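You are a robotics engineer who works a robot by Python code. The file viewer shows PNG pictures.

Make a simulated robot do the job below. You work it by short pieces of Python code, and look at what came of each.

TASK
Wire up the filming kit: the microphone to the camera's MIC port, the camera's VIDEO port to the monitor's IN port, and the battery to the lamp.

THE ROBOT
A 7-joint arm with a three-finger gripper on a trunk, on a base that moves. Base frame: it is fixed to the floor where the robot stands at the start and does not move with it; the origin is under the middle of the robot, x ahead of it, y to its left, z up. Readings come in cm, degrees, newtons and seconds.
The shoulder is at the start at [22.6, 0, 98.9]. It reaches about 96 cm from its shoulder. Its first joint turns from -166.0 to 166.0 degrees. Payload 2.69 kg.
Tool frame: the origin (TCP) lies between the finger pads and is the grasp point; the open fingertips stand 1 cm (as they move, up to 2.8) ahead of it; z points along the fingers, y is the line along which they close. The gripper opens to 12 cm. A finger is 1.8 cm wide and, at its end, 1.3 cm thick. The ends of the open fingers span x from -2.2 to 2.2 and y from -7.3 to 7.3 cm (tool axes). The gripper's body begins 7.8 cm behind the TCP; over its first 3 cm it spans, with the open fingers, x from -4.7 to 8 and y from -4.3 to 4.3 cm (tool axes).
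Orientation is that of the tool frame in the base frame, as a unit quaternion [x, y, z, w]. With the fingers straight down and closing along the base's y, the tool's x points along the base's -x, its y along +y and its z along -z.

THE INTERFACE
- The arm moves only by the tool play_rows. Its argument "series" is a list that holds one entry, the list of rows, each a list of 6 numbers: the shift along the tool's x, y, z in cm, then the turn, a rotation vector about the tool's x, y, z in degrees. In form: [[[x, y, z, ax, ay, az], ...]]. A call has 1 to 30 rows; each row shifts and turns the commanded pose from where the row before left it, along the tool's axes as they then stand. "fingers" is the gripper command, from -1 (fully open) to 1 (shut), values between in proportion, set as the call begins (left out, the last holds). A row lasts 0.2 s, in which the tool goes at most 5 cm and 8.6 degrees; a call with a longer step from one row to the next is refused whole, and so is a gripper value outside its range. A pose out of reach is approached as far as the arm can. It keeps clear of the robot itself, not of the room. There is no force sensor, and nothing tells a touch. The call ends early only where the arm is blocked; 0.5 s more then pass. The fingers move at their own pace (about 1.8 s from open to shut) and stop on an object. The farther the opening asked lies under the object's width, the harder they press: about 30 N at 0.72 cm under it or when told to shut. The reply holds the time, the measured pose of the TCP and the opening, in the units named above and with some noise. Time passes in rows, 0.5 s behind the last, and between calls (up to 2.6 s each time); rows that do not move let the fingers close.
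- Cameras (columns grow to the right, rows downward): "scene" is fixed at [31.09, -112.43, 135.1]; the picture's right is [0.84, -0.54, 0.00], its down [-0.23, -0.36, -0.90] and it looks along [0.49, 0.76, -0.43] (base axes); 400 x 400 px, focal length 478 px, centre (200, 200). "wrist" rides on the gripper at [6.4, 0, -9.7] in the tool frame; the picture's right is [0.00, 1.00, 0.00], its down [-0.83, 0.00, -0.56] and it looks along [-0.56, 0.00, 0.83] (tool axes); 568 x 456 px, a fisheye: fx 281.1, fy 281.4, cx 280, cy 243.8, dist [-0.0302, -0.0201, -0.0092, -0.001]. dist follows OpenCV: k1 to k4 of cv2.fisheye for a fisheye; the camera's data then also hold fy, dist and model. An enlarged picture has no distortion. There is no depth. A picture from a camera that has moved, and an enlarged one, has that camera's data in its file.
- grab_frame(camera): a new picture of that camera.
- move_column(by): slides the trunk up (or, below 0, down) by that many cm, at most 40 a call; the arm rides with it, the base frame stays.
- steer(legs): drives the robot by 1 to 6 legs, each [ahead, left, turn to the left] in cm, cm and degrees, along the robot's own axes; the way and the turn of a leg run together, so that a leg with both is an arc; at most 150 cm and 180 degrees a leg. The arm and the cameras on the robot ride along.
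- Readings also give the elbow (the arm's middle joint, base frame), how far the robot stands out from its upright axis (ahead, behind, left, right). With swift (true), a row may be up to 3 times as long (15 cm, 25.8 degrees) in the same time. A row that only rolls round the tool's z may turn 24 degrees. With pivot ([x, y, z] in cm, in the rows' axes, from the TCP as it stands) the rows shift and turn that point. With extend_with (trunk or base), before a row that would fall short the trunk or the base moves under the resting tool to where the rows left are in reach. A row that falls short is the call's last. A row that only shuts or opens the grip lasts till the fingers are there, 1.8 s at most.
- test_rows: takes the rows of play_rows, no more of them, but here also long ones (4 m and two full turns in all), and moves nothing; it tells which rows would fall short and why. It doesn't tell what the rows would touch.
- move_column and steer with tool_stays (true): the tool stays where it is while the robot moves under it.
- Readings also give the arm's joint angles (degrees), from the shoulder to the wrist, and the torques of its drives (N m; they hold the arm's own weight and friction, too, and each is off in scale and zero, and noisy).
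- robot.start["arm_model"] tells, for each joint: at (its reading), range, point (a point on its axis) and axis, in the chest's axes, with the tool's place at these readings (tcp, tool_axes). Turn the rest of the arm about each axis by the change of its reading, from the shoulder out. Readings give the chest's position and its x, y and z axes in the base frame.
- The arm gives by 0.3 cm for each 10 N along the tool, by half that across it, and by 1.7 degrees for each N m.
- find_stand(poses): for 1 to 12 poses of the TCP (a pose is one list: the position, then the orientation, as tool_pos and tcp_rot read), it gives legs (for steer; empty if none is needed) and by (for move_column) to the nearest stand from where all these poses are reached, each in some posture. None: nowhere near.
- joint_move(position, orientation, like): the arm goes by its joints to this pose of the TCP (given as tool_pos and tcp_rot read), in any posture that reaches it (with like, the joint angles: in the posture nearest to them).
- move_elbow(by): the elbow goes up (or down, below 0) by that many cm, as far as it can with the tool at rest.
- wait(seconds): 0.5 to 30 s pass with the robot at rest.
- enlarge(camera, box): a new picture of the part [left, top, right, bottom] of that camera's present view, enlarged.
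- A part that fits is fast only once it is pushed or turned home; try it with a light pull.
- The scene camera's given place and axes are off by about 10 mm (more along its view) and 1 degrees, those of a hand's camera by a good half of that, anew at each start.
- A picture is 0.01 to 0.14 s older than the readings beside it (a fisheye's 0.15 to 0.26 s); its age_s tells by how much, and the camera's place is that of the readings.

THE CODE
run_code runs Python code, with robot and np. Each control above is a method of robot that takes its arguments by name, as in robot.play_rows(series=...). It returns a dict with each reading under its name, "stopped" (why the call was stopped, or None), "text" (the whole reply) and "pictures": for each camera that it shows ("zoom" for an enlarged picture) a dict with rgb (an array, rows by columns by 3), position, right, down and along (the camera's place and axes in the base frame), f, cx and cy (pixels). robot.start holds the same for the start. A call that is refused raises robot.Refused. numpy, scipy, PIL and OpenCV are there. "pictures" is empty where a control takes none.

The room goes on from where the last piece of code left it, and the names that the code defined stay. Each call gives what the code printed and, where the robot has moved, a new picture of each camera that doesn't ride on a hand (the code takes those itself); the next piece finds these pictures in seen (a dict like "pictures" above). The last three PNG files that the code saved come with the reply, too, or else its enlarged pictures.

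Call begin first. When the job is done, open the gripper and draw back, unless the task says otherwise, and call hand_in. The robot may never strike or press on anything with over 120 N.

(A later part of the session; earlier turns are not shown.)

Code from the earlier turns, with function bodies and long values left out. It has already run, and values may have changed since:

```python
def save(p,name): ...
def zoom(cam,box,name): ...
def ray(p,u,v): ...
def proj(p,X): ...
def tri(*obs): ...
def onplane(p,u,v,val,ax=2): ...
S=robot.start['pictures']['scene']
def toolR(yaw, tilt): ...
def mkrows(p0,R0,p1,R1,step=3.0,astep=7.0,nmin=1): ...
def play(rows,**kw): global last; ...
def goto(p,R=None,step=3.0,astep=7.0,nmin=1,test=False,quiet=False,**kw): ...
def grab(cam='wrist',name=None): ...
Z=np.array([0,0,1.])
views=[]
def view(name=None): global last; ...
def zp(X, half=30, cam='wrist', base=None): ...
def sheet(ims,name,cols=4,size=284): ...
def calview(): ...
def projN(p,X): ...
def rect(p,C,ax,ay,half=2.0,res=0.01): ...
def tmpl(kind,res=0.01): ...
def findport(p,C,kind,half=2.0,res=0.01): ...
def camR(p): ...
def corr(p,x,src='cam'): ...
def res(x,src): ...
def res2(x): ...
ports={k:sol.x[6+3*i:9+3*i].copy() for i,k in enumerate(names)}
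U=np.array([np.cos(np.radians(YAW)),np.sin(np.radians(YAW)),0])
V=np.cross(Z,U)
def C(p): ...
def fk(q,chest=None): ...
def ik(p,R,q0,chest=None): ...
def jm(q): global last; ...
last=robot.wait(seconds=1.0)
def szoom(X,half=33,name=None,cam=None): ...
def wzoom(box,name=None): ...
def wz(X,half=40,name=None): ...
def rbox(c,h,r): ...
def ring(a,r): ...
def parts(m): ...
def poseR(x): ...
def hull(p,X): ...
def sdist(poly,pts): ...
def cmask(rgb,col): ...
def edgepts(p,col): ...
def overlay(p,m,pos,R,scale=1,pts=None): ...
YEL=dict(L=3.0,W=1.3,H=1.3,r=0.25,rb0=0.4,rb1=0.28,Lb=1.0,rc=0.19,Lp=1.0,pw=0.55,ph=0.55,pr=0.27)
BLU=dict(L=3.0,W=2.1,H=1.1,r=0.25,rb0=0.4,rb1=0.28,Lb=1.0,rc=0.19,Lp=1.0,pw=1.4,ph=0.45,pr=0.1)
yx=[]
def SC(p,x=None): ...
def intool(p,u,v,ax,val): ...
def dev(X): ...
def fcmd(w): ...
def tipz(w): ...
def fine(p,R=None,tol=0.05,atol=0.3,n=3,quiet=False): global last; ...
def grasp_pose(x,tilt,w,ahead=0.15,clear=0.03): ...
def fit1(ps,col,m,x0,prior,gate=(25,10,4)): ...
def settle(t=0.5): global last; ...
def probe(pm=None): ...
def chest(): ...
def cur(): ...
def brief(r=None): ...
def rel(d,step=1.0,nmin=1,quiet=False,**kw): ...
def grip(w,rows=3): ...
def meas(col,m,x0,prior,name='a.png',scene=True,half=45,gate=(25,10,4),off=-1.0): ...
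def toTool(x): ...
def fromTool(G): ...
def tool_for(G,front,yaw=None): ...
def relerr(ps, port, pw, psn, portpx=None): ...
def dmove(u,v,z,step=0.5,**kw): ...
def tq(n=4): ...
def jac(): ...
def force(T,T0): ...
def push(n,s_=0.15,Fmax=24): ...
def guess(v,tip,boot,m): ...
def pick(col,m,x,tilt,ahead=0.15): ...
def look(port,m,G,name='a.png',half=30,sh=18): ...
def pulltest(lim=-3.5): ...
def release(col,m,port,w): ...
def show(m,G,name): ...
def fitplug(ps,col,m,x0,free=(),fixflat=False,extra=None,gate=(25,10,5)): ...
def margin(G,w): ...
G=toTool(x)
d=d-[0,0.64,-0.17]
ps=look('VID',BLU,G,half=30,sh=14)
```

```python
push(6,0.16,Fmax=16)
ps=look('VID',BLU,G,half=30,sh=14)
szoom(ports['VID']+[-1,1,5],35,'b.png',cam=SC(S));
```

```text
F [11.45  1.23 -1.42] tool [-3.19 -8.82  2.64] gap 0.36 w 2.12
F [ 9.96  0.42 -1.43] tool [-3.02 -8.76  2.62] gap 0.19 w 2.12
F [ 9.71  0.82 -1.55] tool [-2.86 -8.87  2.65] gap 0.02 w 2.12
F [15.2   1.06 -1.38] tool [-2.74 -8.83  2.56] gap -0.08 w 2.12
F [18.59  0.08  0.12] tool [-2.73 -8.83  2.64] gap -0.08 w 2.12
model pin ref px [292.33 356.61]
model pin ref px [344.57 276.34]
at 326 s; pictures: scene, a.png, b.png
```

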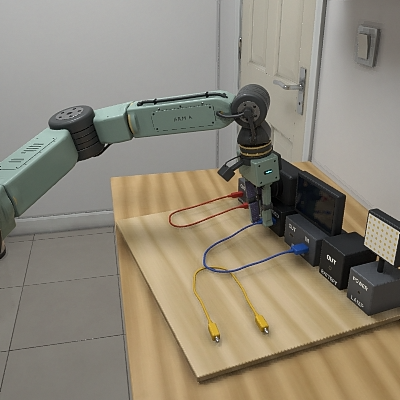

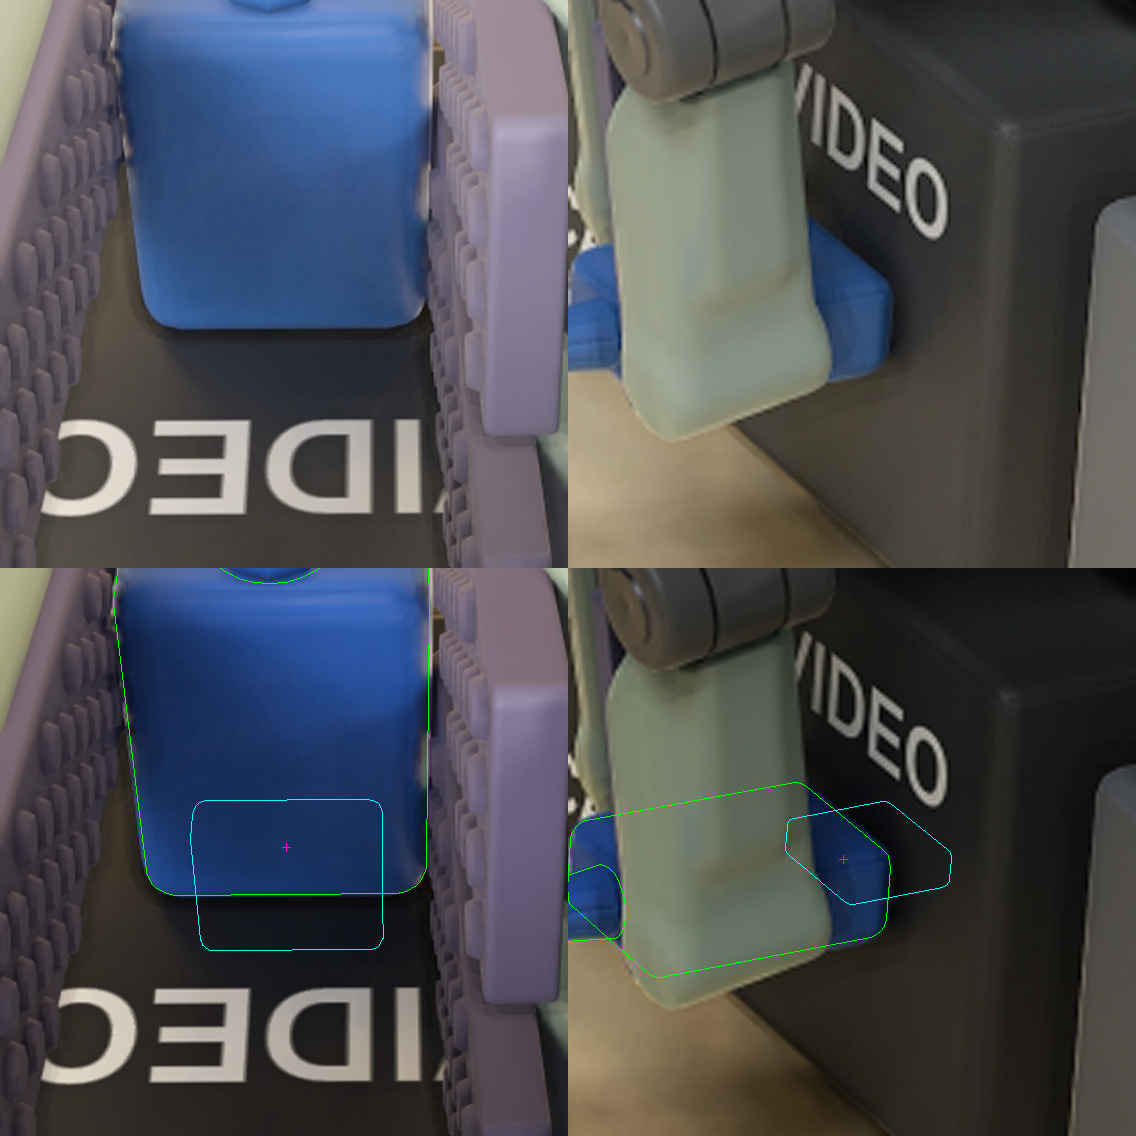

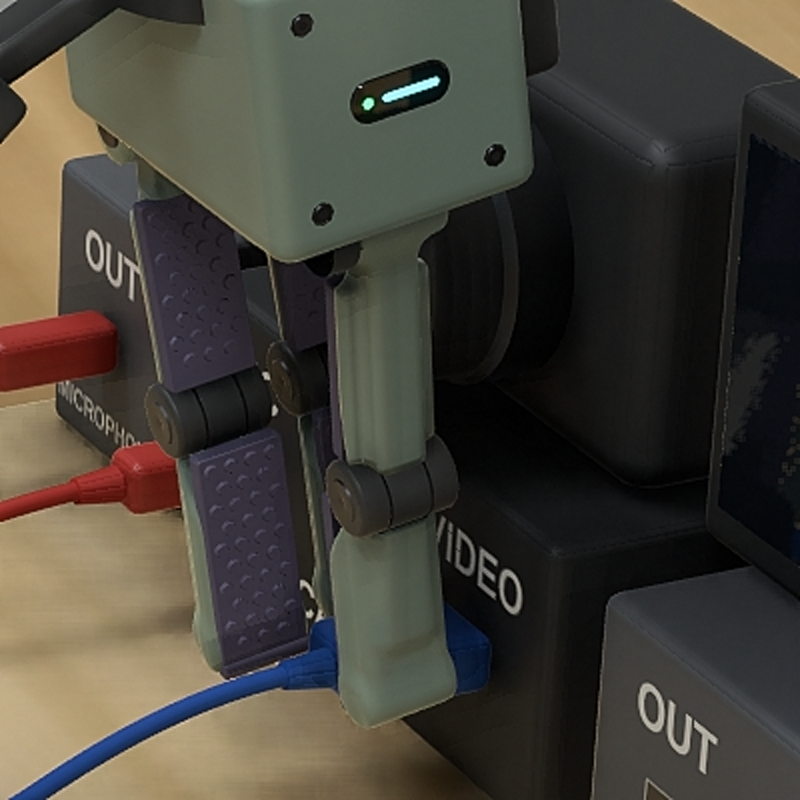

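```python
pulltest();release('blue',BLU,'VID',3.0)
goto([74,-60,97],toolR(-50,0),fingers=-1);view('w.png')
```

```text
F [ 3.32 -0.58  0.26] gap -0.01
F [ 3.55 -0.52  0.38] gap -0.01
F [-2.52  0.74  0.29] gap -0.04
F [-6.11  1.32  0.15] gap -0.00
reseat [10.38  2.13  0.09] gap -0.06
[7.8  1.05 0.06]
t 339.7 pos [ 89.34 -42.52  93.23] (read [89.31, -42.53, 93.34] ) yaw -10.7 tilt 10.5 roll -0.3 w 3.01 q [-56.3, 102.7, 76.4, 89.9, -97.0, -94.7, -36.3] stop None
plug [ 93.58 -43.41  86.41 -10.88  -0.05  -0.01] rms 1.18 in tool [-3.02 -0.04  7.5 ]
plug vs port [0.01 0.07 0.05]
t 341.7 pos [ 73.99 -60.07  96.91] (read [74.05, -60.08, 96.92] ) yaw -49.9 tilt -0.0 roll 0.5 w 11.96 q [-40.1, 108.0, 71.6, 101.4, -111.5, -103.7, -28.1] stop None
at 342 s; pictures: scene, a.png, w.png
```

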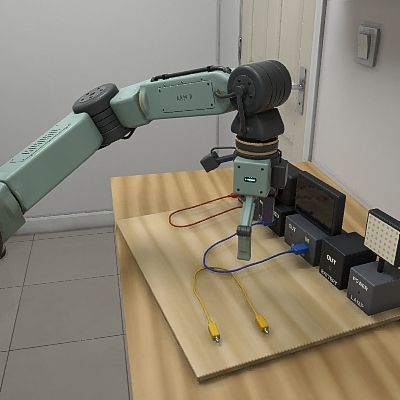

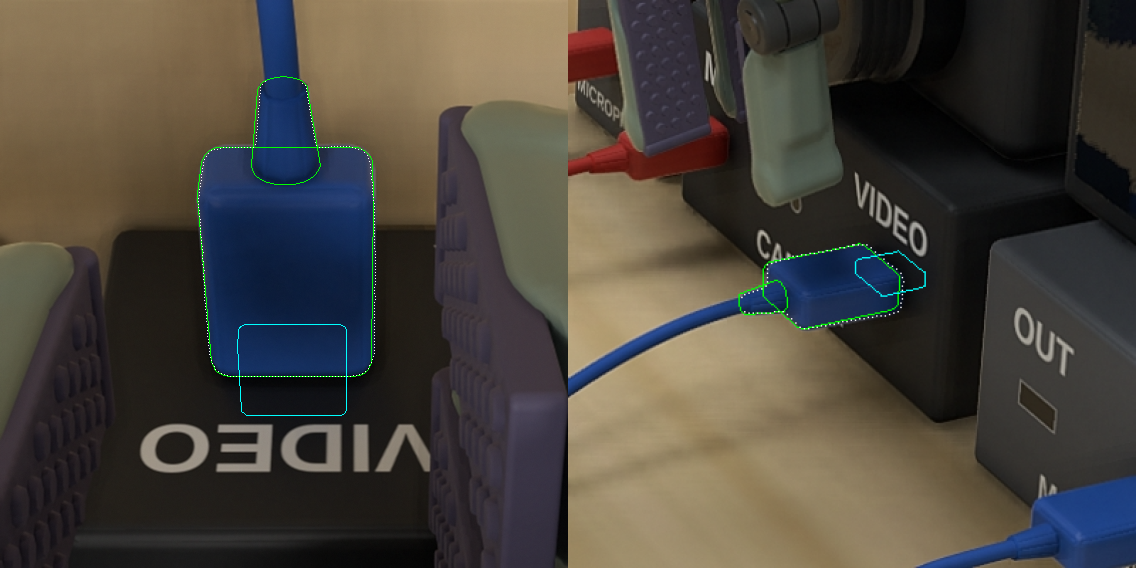

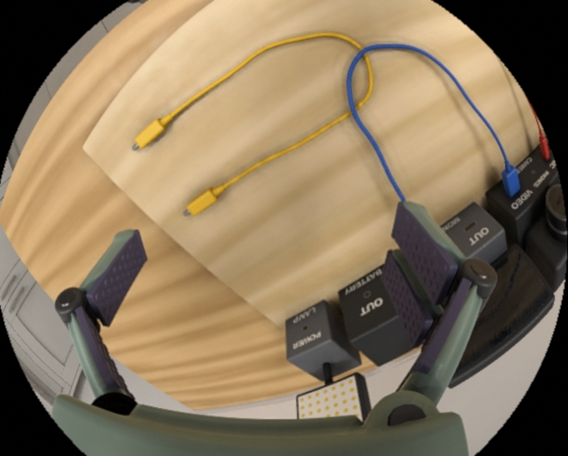

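```python
x0=guess(views[-1],(184,214),(222,189),YEL);print(x0)
x,_=meas('yellow',YEL,x0,[1,1,0.003,5,0.003,0.003],'a.png')
gp,gR=grasp_pose(x,7,2.0,0.2)
goto(gp+[0,0,6],gR,fingers=fcmd(2.3));goto(gp+[0,0,1.5],gR,step=1.5);settle()
x,_=meas('yellow',YEL,x,[1,1,0.003,5,0.003,0.003],'b.png')
```

```text
[  70.93  -67.9    84.1  -109.14    0.      0.  ]
plug [  71.    -67.82   84.1  -107.7    -0.      0.  ] rms 1.26 in tool [-3.95 -7.39 12.77]
t 344.4 pos [ 71.8  -65.29  92.53] (read [71.81, -65.29, 92.56] ) yaw -108.0 tilt 7.1 roll -0.2 w 2.37 q [-35.8, 99.0, 71.2, 105.2, -107.1, -99.1, 23.3] stop None
t 345.7 pos [ 71.66 -65.15  87.86] (read [71.63, -65.16, 87.83] ) yaw -107.7 tilt 7.0 roll -0.1 w 2.37 q [-37.0, 95.7, 75.3, 108.5, -103.2, -95.7, 22.7] stop None
plug [  70.91  -67.91   84.11 -107.55   -0.      0.  ] rms 1.14 in tool [-2.29  0.11  4.14]
at 346 s; pictures: scene, a.png, b.png
```

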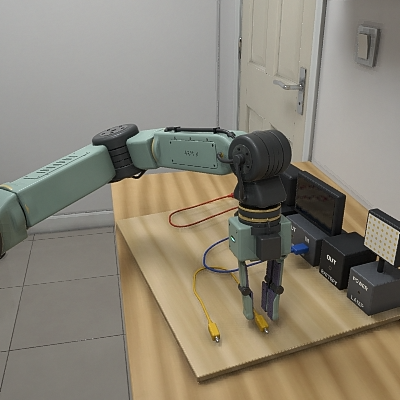

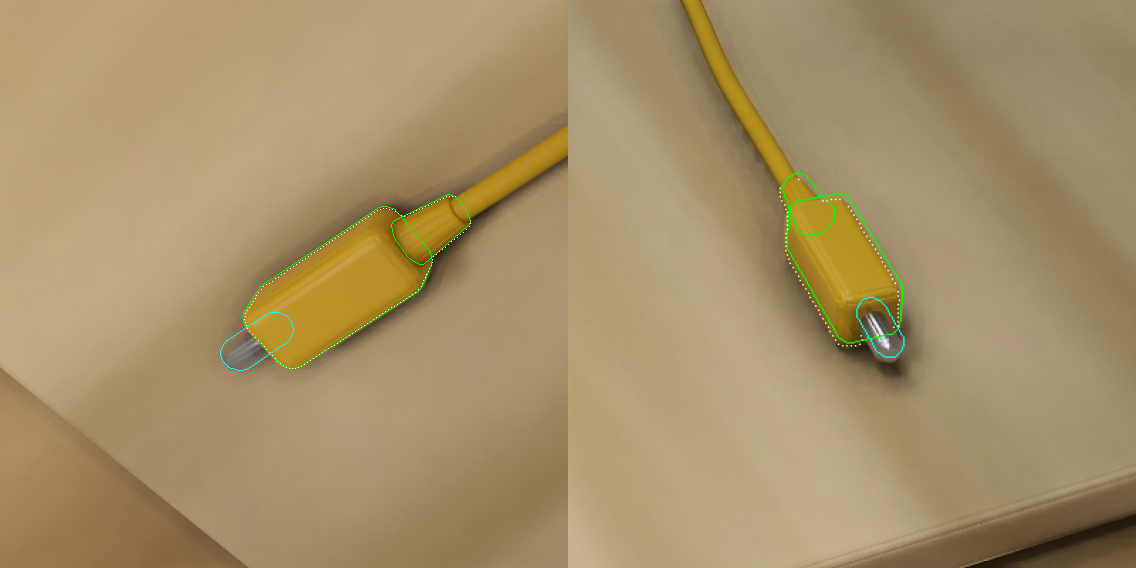

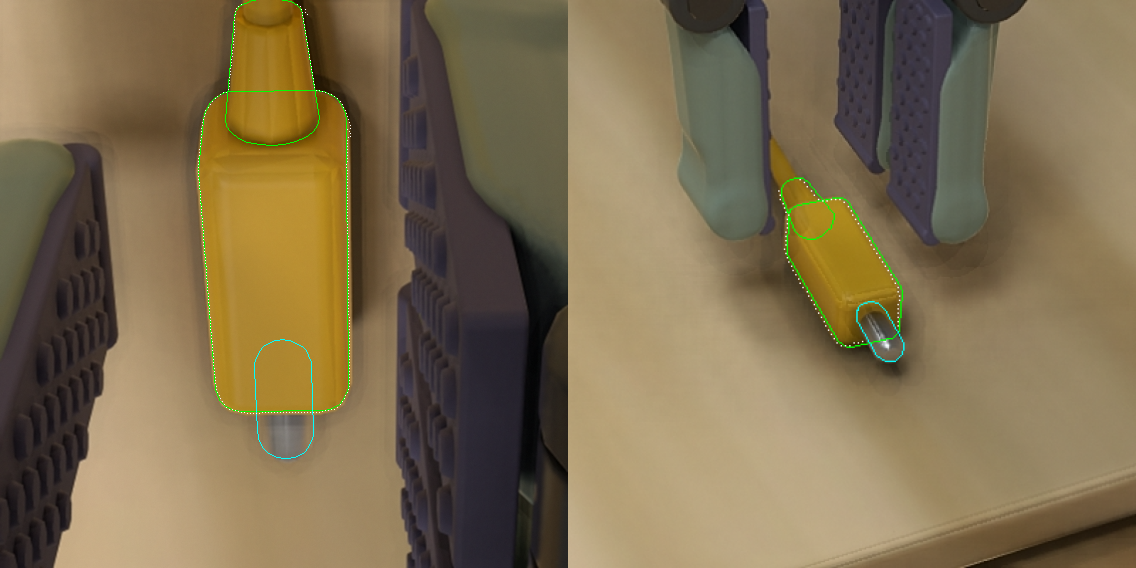

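```python
BOARD=83.46
G=pick('yellow',YEL,x,7,ahead=0.2);print('margin',margin(G,1.3))
rel([0,0,2.8],step=0.7);settle();show(YEL,G,'b.png')
```

```text
t 348.8 pos [ 71.81 -65.29  86.43] (read [71.83, -65.29, 86.33] ) yaw -107.3 tilt 7.1 roll -0.0 w 1.53 q [-37.0, 94.5, 76.5, 109.0, -101.6, -94.8, 22.3] stop None
[3.47, 14.07, -7.51, 0.46, -0.11, 0.72, 0.31]
t 351.1 pos [ 71.89 -65.29  86.4 ] (read [71.87, -65.32, 86.3] ) yaw -107.2 tilt 7.0 roll 0.1 w 1.37 q [-37.0, 94.5, 76.5, 109.0, -101.4, -94.8, 22.2] stop None
[2.5, 14.07, -7.62, 0.71, -0.46, 0.04, 0.32]
plug [  71.04  -67.82   84.1  -107.57    0.     -0.  ] rms 0.92 in tool [-2.36 -0.07  2.61]
margin 0.16964523704025591
t 352.3 pos [ 71.85 -65.4   88.52] (read [71.81, -65.48, 88.93] ) yaw -107.2 tilt 7.1 roll -0.1 w 1.37 q [-36.5, 96.0, 74.7, 107.7, -103.5, -96.2, 22.3] stop None
at 353 s; pictures: scene, a.png, b.png
```

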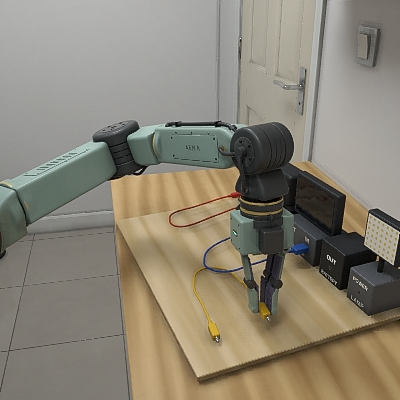

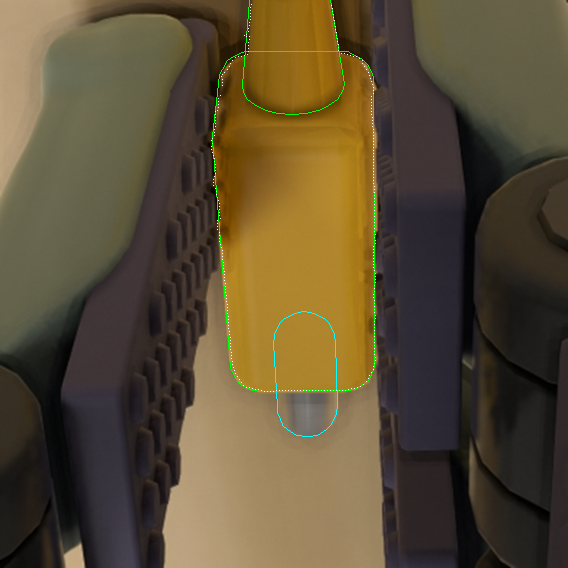

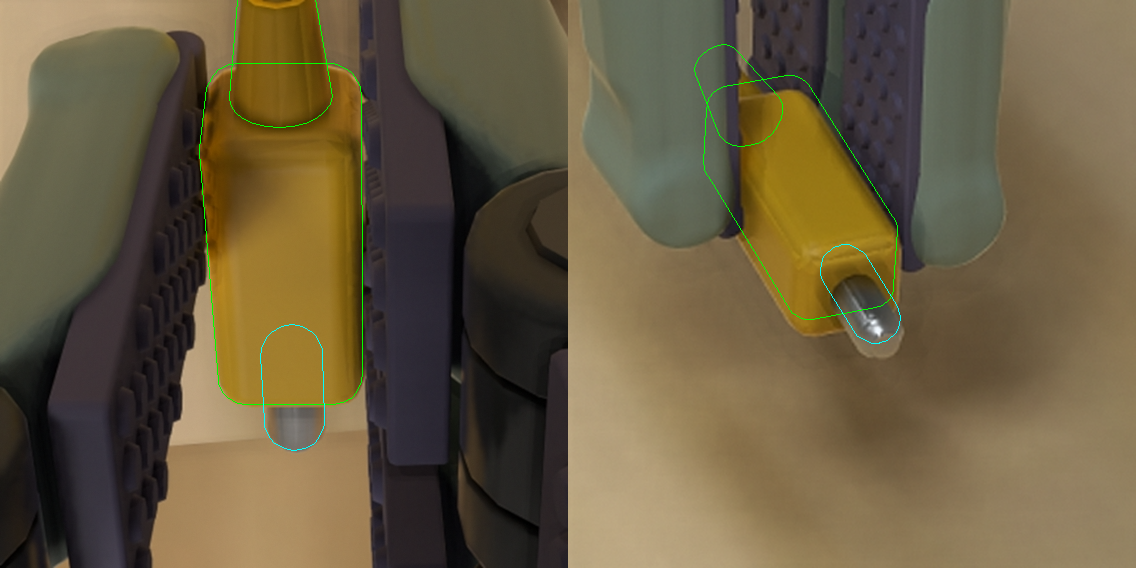

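```python
p,R=tool_for(G,ports['bat']-10*U-3*V+0.2*Z)
goto(p,R,step=1.0,astep=4)
p,R=tool_for(G,ports['bat']-2.7*U);goto(p,R,step=0.8);fine(p,R,tol=0.12);settle();view('w.png')
ps=look('bat',YEL,G,half=40,sh=24)
```

```text
t 358.2 pos [ 76.63 -64.01  88.72] (read [76.68, -64.02, 88.67] ) yaw -10.7 tilt 6.9 roll -0.1 w 1.37 q [-36.8, 105.0, 82.0, 105.1, -100.1, -91.1, -70.1] stop None
t 360.6 pos [ 84.48 -62.38  88.62] (read [84.46, -62.32, 88.6] ) yaw -10.3 tilt 7.0 roll 0.4 w 1.37 q [-34.4, 104.1, 84.9, 90.9, -98.0, -91.4, -58.3] stop None
t 361.1 pos [ 84.4  -62.5   88.74] (read [84.43, -62.56, 88.68] ) yaw -10.3 tilt 6.9 roll -0.1 w 1.37 q [-34.5, 104.0, 84.6, 90.9, -98.3, -91.3, -58.3] stop None
model pin ref px [281.67 221.78]
model pin ref px [246.73 287.12]
at 362 s; pictures: scene, w.png, a.png
```

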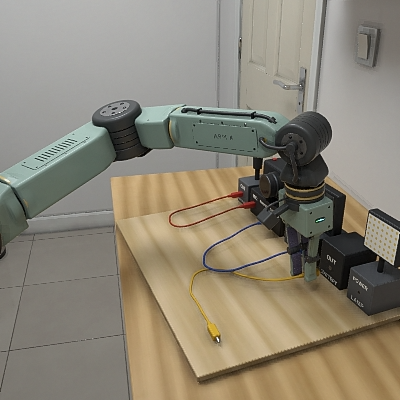

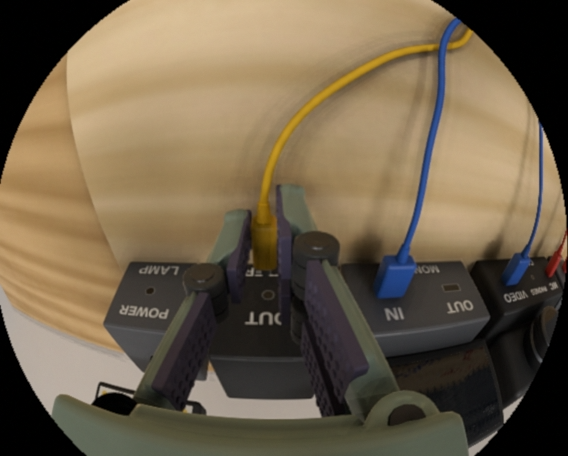

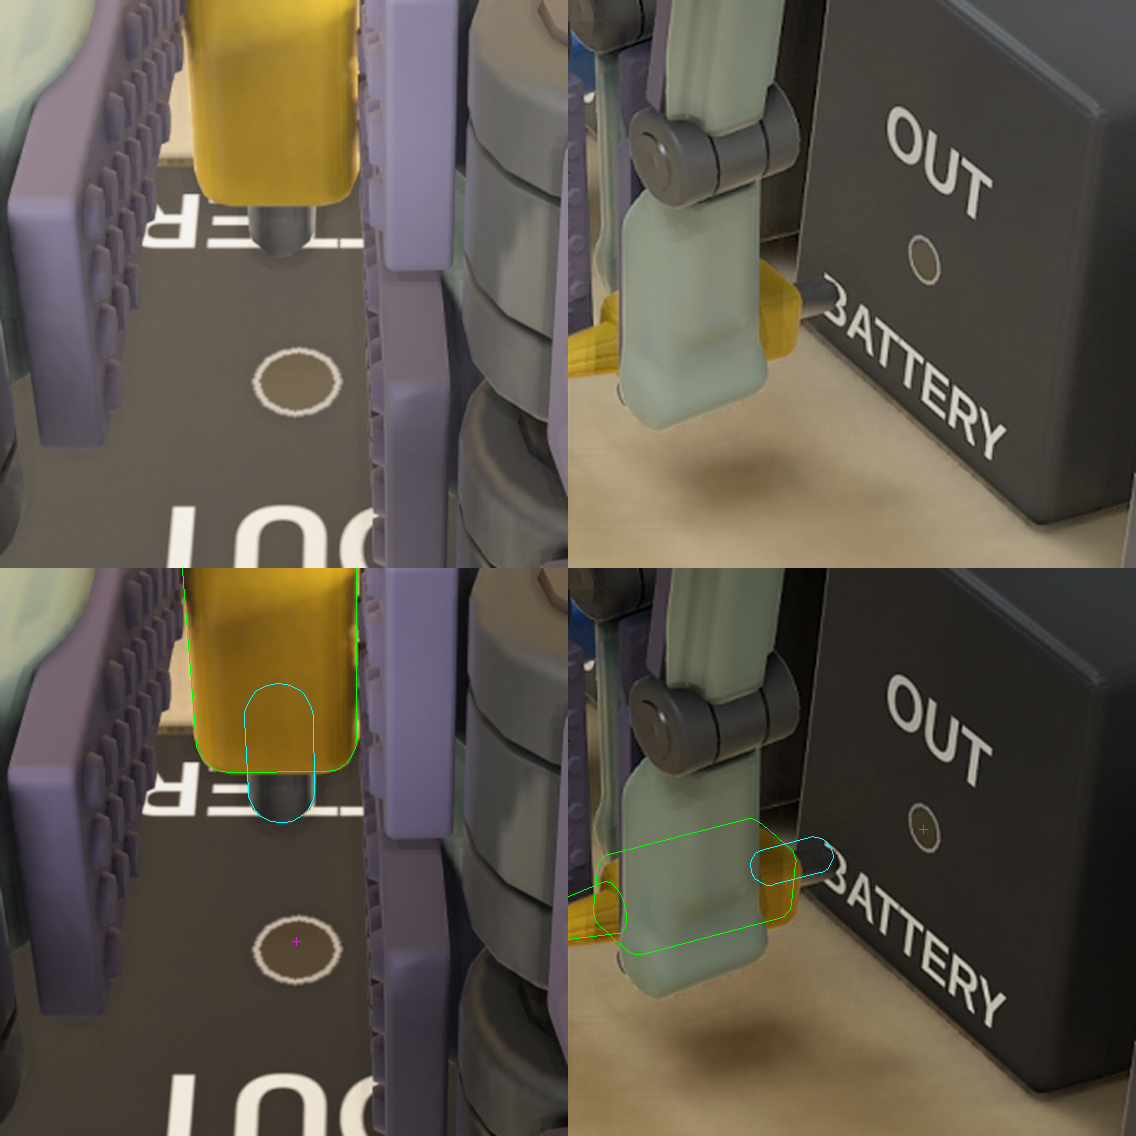

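```python
d=relerr(ps,'bat',(282,224),(252,295))
dmove(d[0]-0.27-0.3,d[1],d[2],step=0.4);settle();brief()
ps=look('bat',YEL,G,half=30,sh=15)
```

```text
port px [296.52 381.3 ] [355.92 259.77] scores 0.88 0.88
port - pin (u,v,z) [1.94 0.08 0.09] miss 0.031 0.028 port vs map [0.03 0.01 0.03] pin in tool [-3.17 -0.08  2.85]
t 363.7 pos [ 85.67 -62.68  88.85] (read [85.66, -62.73, 88.75] ) yaw -10.4 tilt 6.9 roll -0.1 w 1.37 q [-33.2, 103.7, 84.8, 87.8, -97.8, -91.7, -56.4] stop None
model pin ref px [287.26 282.39]
model pin ref px [277.3  284.72]
at 364 s; pictures: scene, a.png
```

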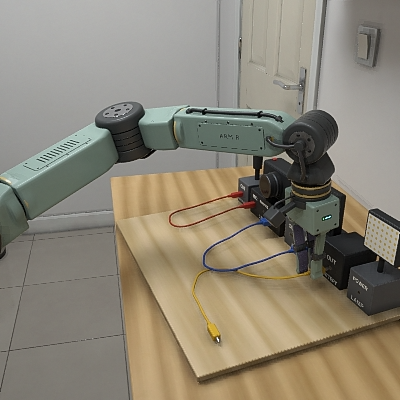

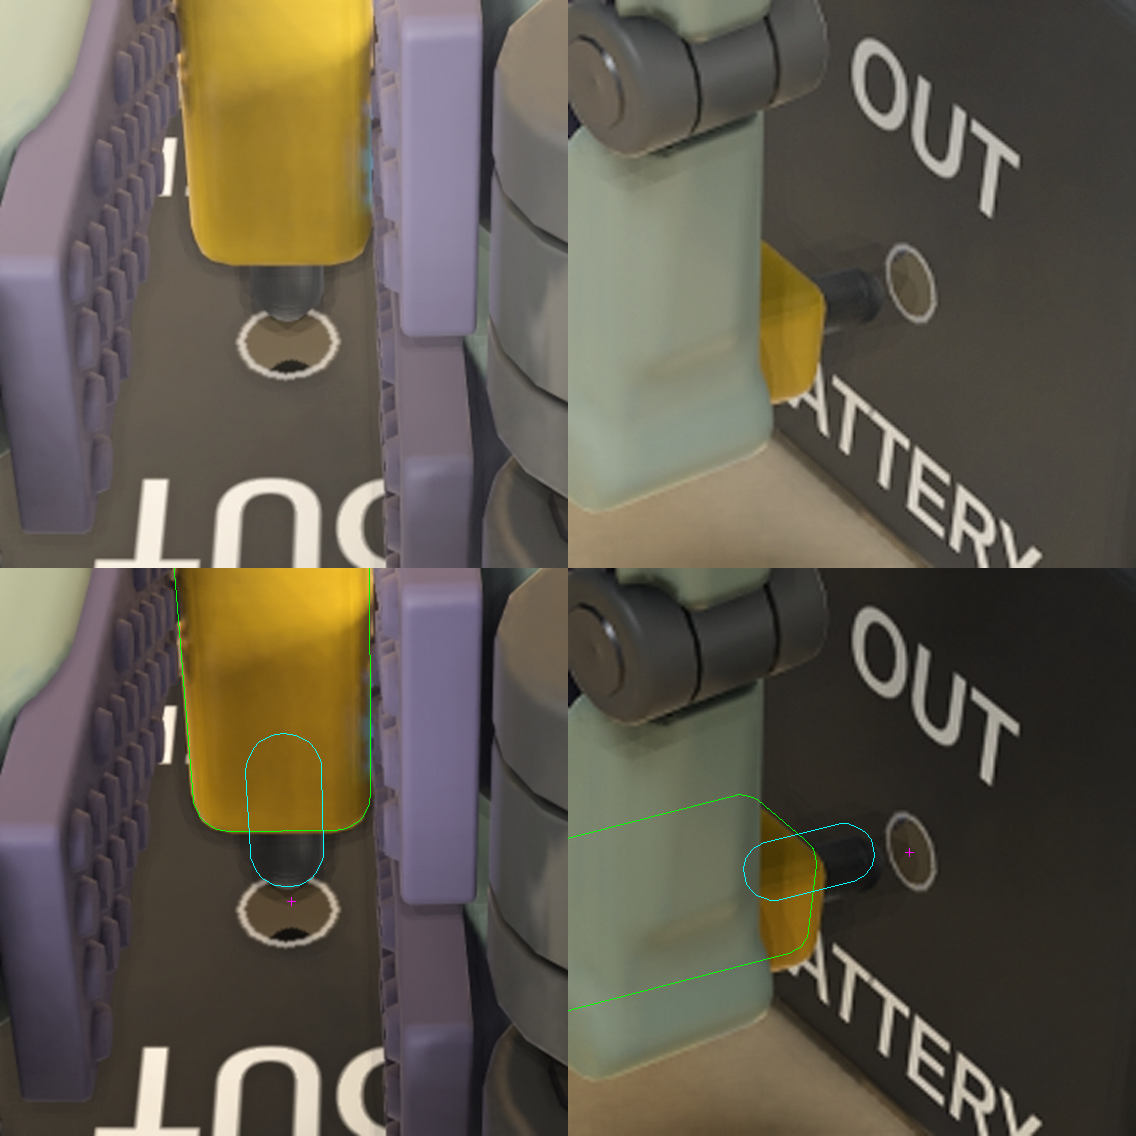

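```python
d=relerr(ps,'bat',(287,284),(285,296),portpx=((288,342),(343,283)))
if abs(d[1])<0.12 and abs(d[2])<0.12:
    dmove(d[0]-0.3,d[1],d[2],step=0.15);T0=tq(2);push(4,0.18,Fmax=11)
    ps=look('bat',YEL,G,half=30,sh=15)
```

```text
port - pin (u,v,z) [ 0.66 -0.01 -0.01] miss 0.025 0.026 port vs map [ 0.02 -0.02  0.05] pin in tool [-3.16 -0.09  2.83]
F [ 1.75  1.9  -0.88] tool [ -3.51 -29.15   2.46] gap 0.86 w 1.37
F [ 3.65  0.54 -0.57] tool [ -3.41 -29.18   2.38] gap 0.77 w 1.37
F [ 6.37 -0.21 -2.07] tool [ -3.23 -29.22   2.43] gap 0.58 w 1.37
F [ 8.6   0.84 -0.8 ] tool [ -3.17 -29.22   2.41] gap 0.53 w 1.37
model pin ref px [286.76 320.99]
model pin ref px [317.15 273.4 ]
at 372 s; pictures: scene, a.png
```

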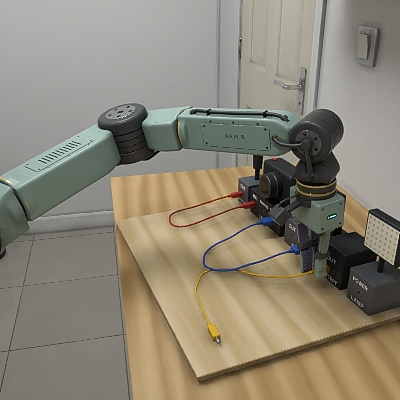

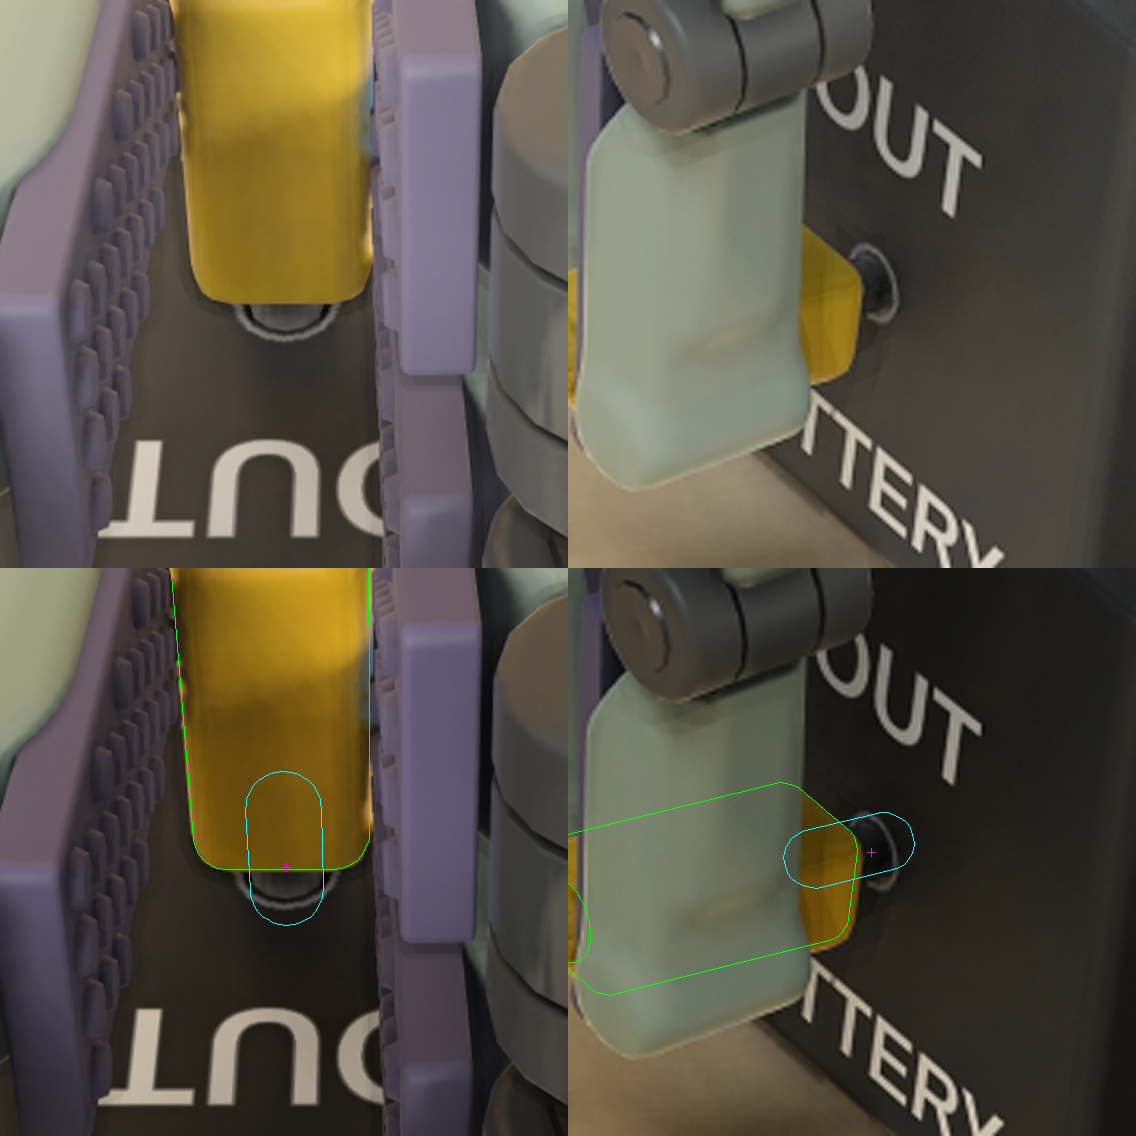

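```python
push(7,0.16,Fmax=17)
ps=look('bat',YEL,G,half=30,sh=15)
```

```text
F [10.64  1.02 -0.62] tool [ -3.15 -29.27   2.44] gap 0.52 w 1.37
F [ 9.59  0.27 -0.06] tool [ -2.91 -29.21   2.37] gap 0.28 w 1.37
F [ 9.14  0.59 -1.62] tool [ -2.74 -29.21   2.42] gap 0.10 w 1.37
F [14.84 -0.34 -0.02] tool [ -2.64 -29.23   2.41] gap 0.02 w 1.37
F [17.99  0.6  -0.45] tool [ -2.65 -29.22   2.32] gap 0.03 w 1.37
model pin ref px [286.76 344.49]
model pin ref px [340.48 272.51]
at 381 s; pictures: scene, a.png
```

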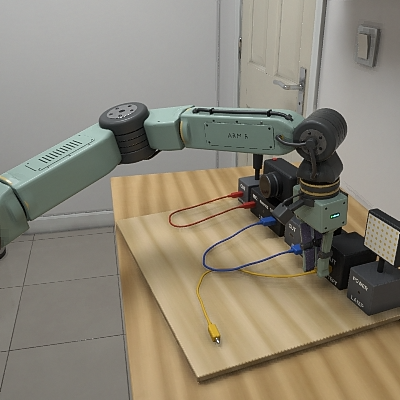

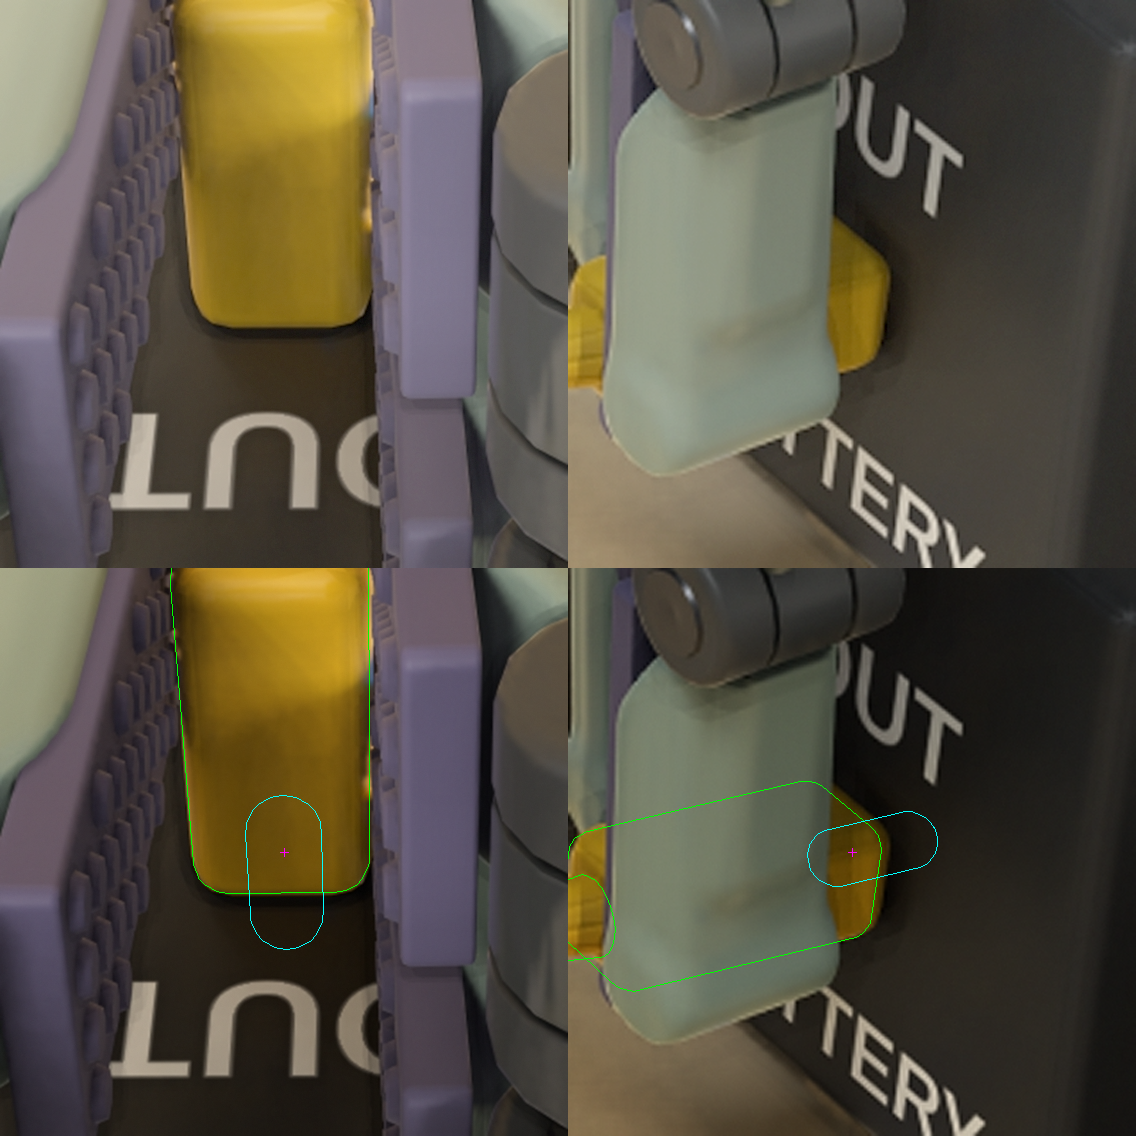

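```python
pulltest();release('yellow',YEL,'bat',2.5)
goto([68,-63,95],toolR(-70,3));view('w.png')
x0=yx[0].copy();x0[2]=84.1
x,_=meas('yellow',YEL,x0,[1,1,0.003,5,0.003,0.003],'b.png',gate=(40,15,5))
```

```text
F [ 6.76  0.18 -1.75] gap 0.02
F [ 4.26  1.41 -2.  ] gap 0.05
F [0.55 2.57 0.09] gap 0.11
F [-3.11  2.02  0.02] gap 0.08
F [-5.41  2.8  -0.26] gap 0.13
reseat [14.15  2.75 -0.48] gap 0.03
[ 7.04  1.22 -0.48]
t 395.9 pos [ 85.57 -62.65  93.11] (read [85.58, -62.69, 93.02] ) yaw -10.4 tilt 7.0 roll -0.3 w 2.5 q [-32.8, 107.0, 82.3, 85.2, -100.9, -94.5, -55.0] stop None
plug [ 89.76 -63.49  86.41 -10.79  -0.3    2.02] rms 0.81 in tool [-3.43 -0.03  7.17]
plug vs port [0.04 0.02 0.06]
t 398.2 pos [ 68.03 -63.01  94.96] (read [68.04, -62.98, 94.96] ) yaw -70.0 tilt 2.8 roll 0.4 w 2.5 q [-38.9, 104.2, 69.1, 112.8, -110.3, -100.4, -20.0] stop None
plug [  63.23  -65.53   84.1  -108.35    0.02   -0.01] rms 1.05 in tool [-0.27 -5.5  10.87]
at 399 s; pictures: scene, a.png, w.png, b.png
```

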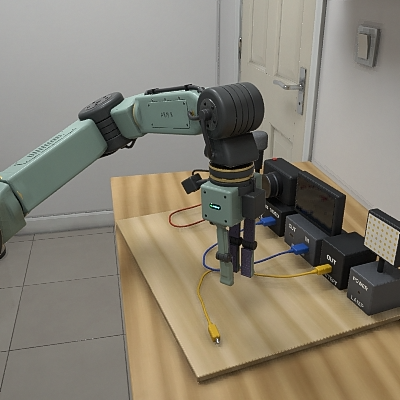

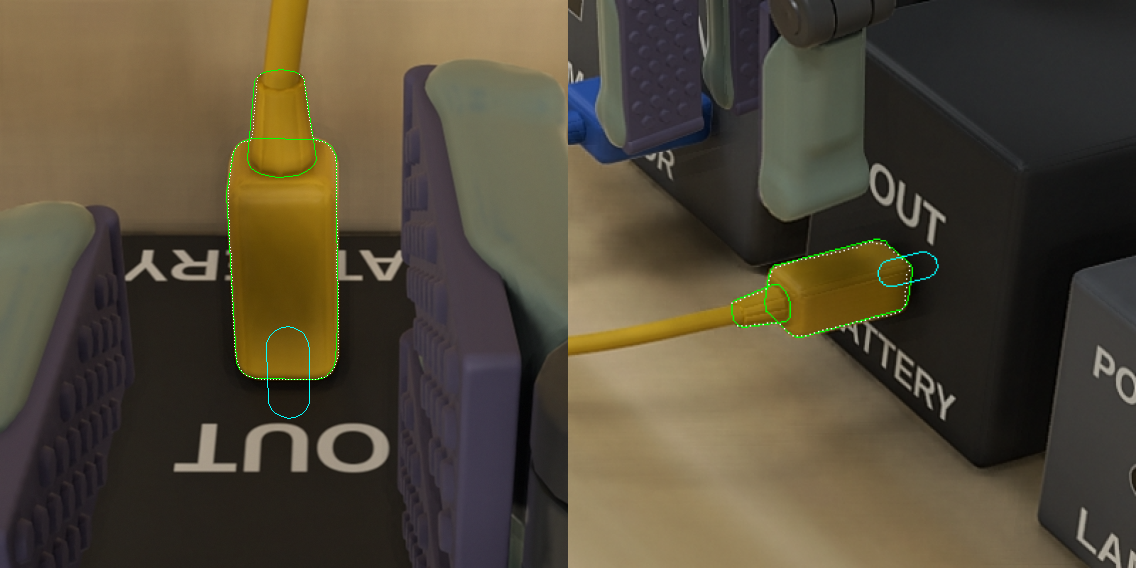

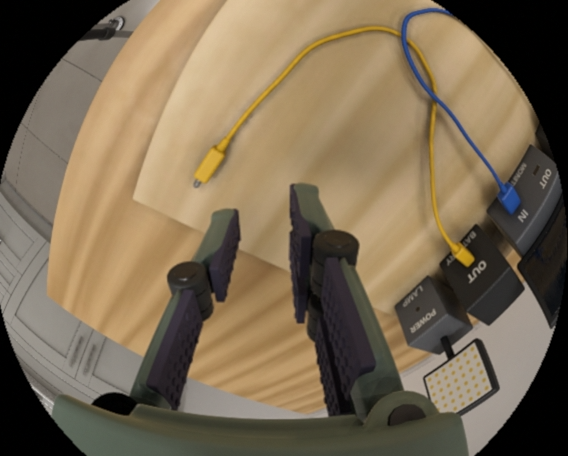

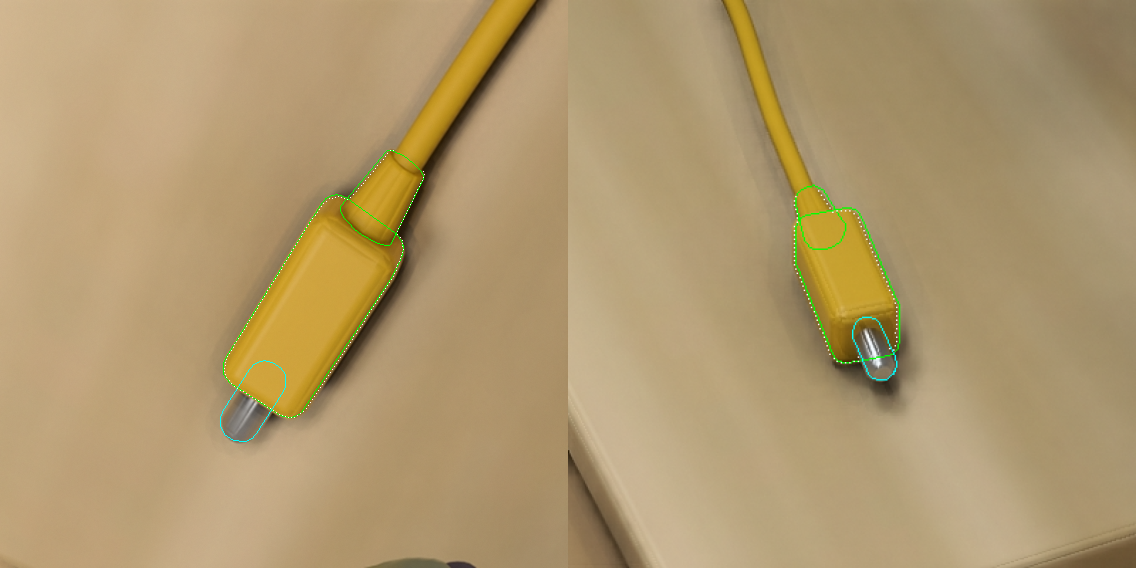

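```python
gp,gR=grasp_pose(x,7,2.0,0.2)
goto(gp+[0,0,5],gR,fingers=fcmd(2.3));goto(gp+[0,0,1.5],gR,step=1.5);settle()
x,_=meas('yellow',YEL,x,[1,1,0.003,5,0.003,0.003],'c.png')
G=pick('yellow',YEL,x,7,ahead=0.2);print('margin',margin(G,1.3))
rel([0,0,2.8],step=0.7);settle();show(YEL,G,'b.png')
```

```text
t 400.3 pos [ 64.08 -63.22  90.95] (read [64.13, -63.26, 91.12] ) yaw -108.6 tilt 6.9 roll -0.2 w 2.34 q [-39.8, 93.8, 67.8, 121.6, -107.1, -99.9, 12.2] stop None
t 401.2 pos [ 64.03 -62.8   88.34] (read [63.98, -62.78, 88.27] ) yaw -108.4 tilt 7.0 roll -0.2 w 2.34 q [-42.0, 94.9, 71.9, 123.4, -106.2, -95.5, 13.2] stop None
plug [  63.25  -65.62   84.1  -108.08    0.02   -0.01] rms 1.20 in tool [-2.37  0.12  4.62]
t 404.8 pos [ 64.06 -63.09  86.73] (read [64.08, -63.14, 86.32] ) yaw -108.2 tilt 7.0 roll 0.1 w 1.49 q [-42.1, 94.8, 74.1, 124.1, -104.5, -93.5, 12.9] stop None
[3.05, 12.52, -6.39, -0.05, 0.07, 0.38, 0.28]
t 407.0 pos [ 64.09 -63.14  86.64] (read [64.11, -63.16, 86.3] ) yaw -108.2 tilt 7.0 roll 0.4 w 1.31 q [-42.1, 94.8, 74.1, 124.2, -104.3, -93.4, 12.9] stop None
[2.77, 11.88, -6.44, 0.3, -0.46, 0.08, 0.29]
plug [  63.17  -65.77   84.12 -108.4     0.02   -0.01] rms 1.35 in tool [-2.46 -0.07  2.84]
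margin 0.2997304536129084
t 408.2 pos [ 64.1  -63.08  89.3 ] (read [64.04, -63.02, 89.04] ) yaw -108.1 tilt 7.0 roll 0.3 w 1.31 q [-41.6, 96.3, 70.8, 122.6, -107.3, -95.6, 12.8] stop None
at 409 s; pictures: scene, c.png, a.png, b.png
```

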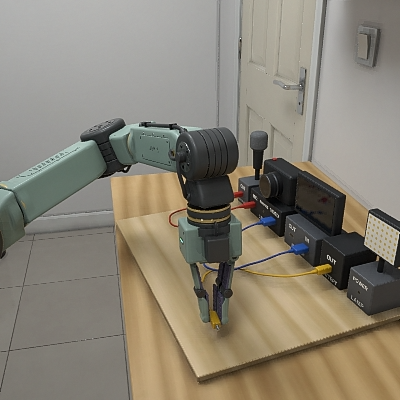

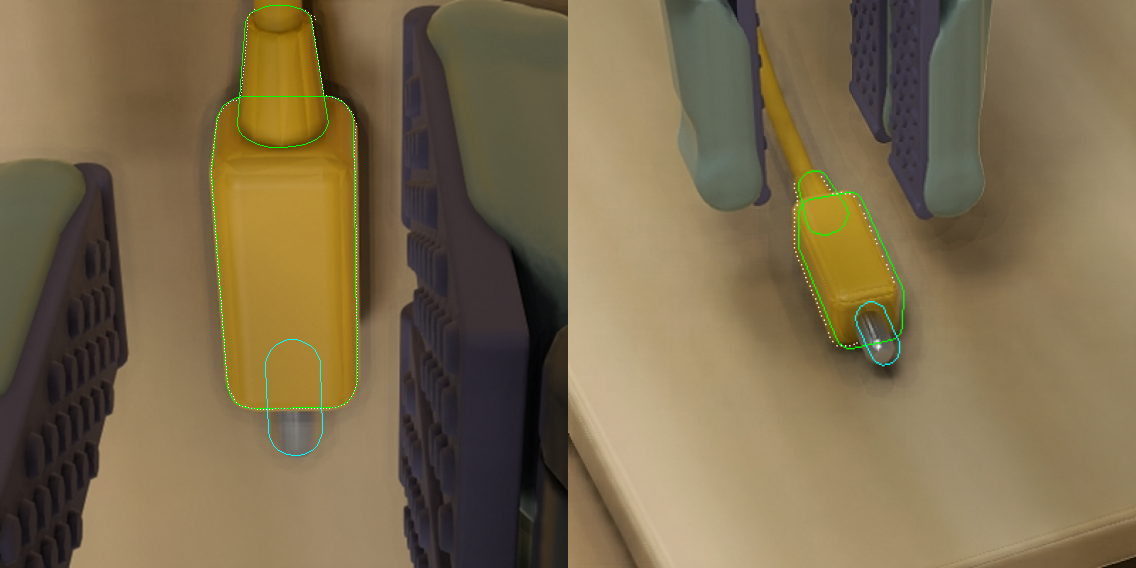

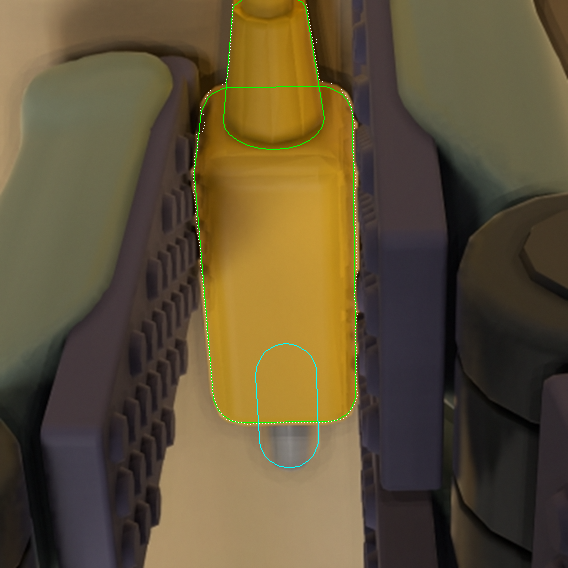

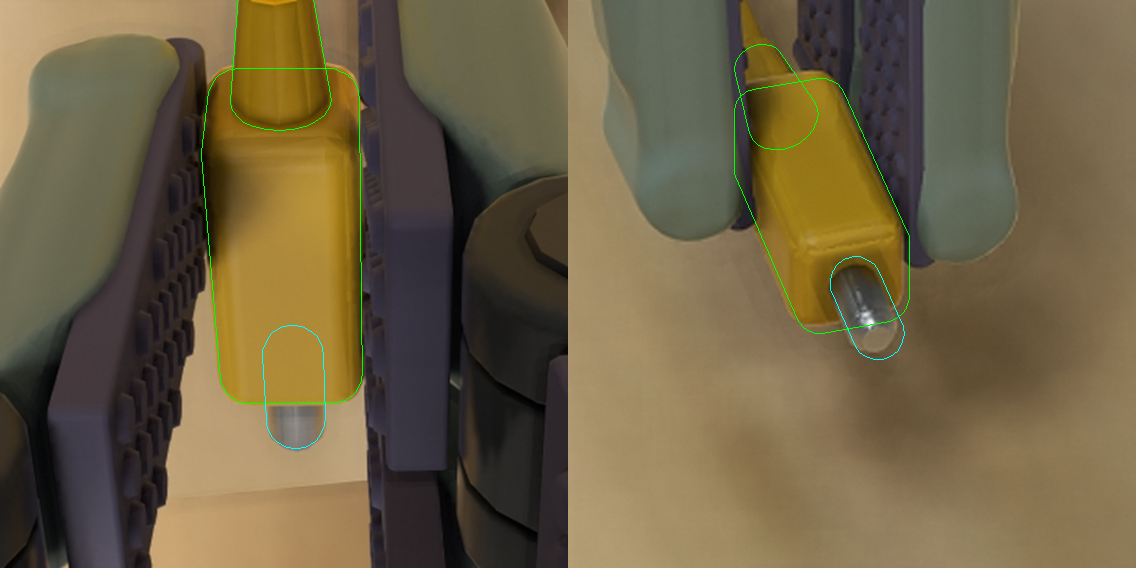

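```python
print(last['trunk travel left (down, up)'],last['chest position'])
p,R=tool_for(G,ports['lamp']-14*U+1*V+0.3*Z)
goto(p,R,step=1.0,astep=4)
p,R=tool_for(G,ports['lamp']-2.9*U);goto(p,R,step=0.8);fine(p,R,tol=0.12);settle();view('w.png')
ps=look('lamp',YEL,G,half=40,sh=24);print(last['trunk travel left (down, up)'],last['chest position'])
```

```text
[-56.6, 4.7] [22.34, -38.26, 98.44]
t 414.1 pos [ 71.94 -67.14  88.88] (read [71.95, -67.16, 88.97] ) yaw -10.8 tilt 6.8 roll 0.3 w 1.31 q [-33.3, 108.9, 83.0, 109.4, -103.4, -88.9, -77.7] stop None
t 417.3 pos [ 82.54 -70.09  88.93] (read [82.52, -70.11, 88.82] ) yaw -10.3 tilt 7.2 roll 0.1 w 1.31 q [-24.2, 106.6, 87.7, 86.2, -99.9, -90.2, -63.5] stop None
t 419.2 pos [ 82.52 -70.15  88.85] (read [82.58, -70.15, 88.85] ) yaw -10.9 tilt 6.8 roll 0.4 w 1.31 q [-23.9, 106.4, 87.7, 85.8, -100.0, -90.6, -62.8] stop None
model pin ref px [283.59 213.37]
model pin ref px [244.43 300.11]
[-56.6, 4.7] [22.34, -38.32, 98.89]
at 420 s; pictures: scene, w.png, a.png
```

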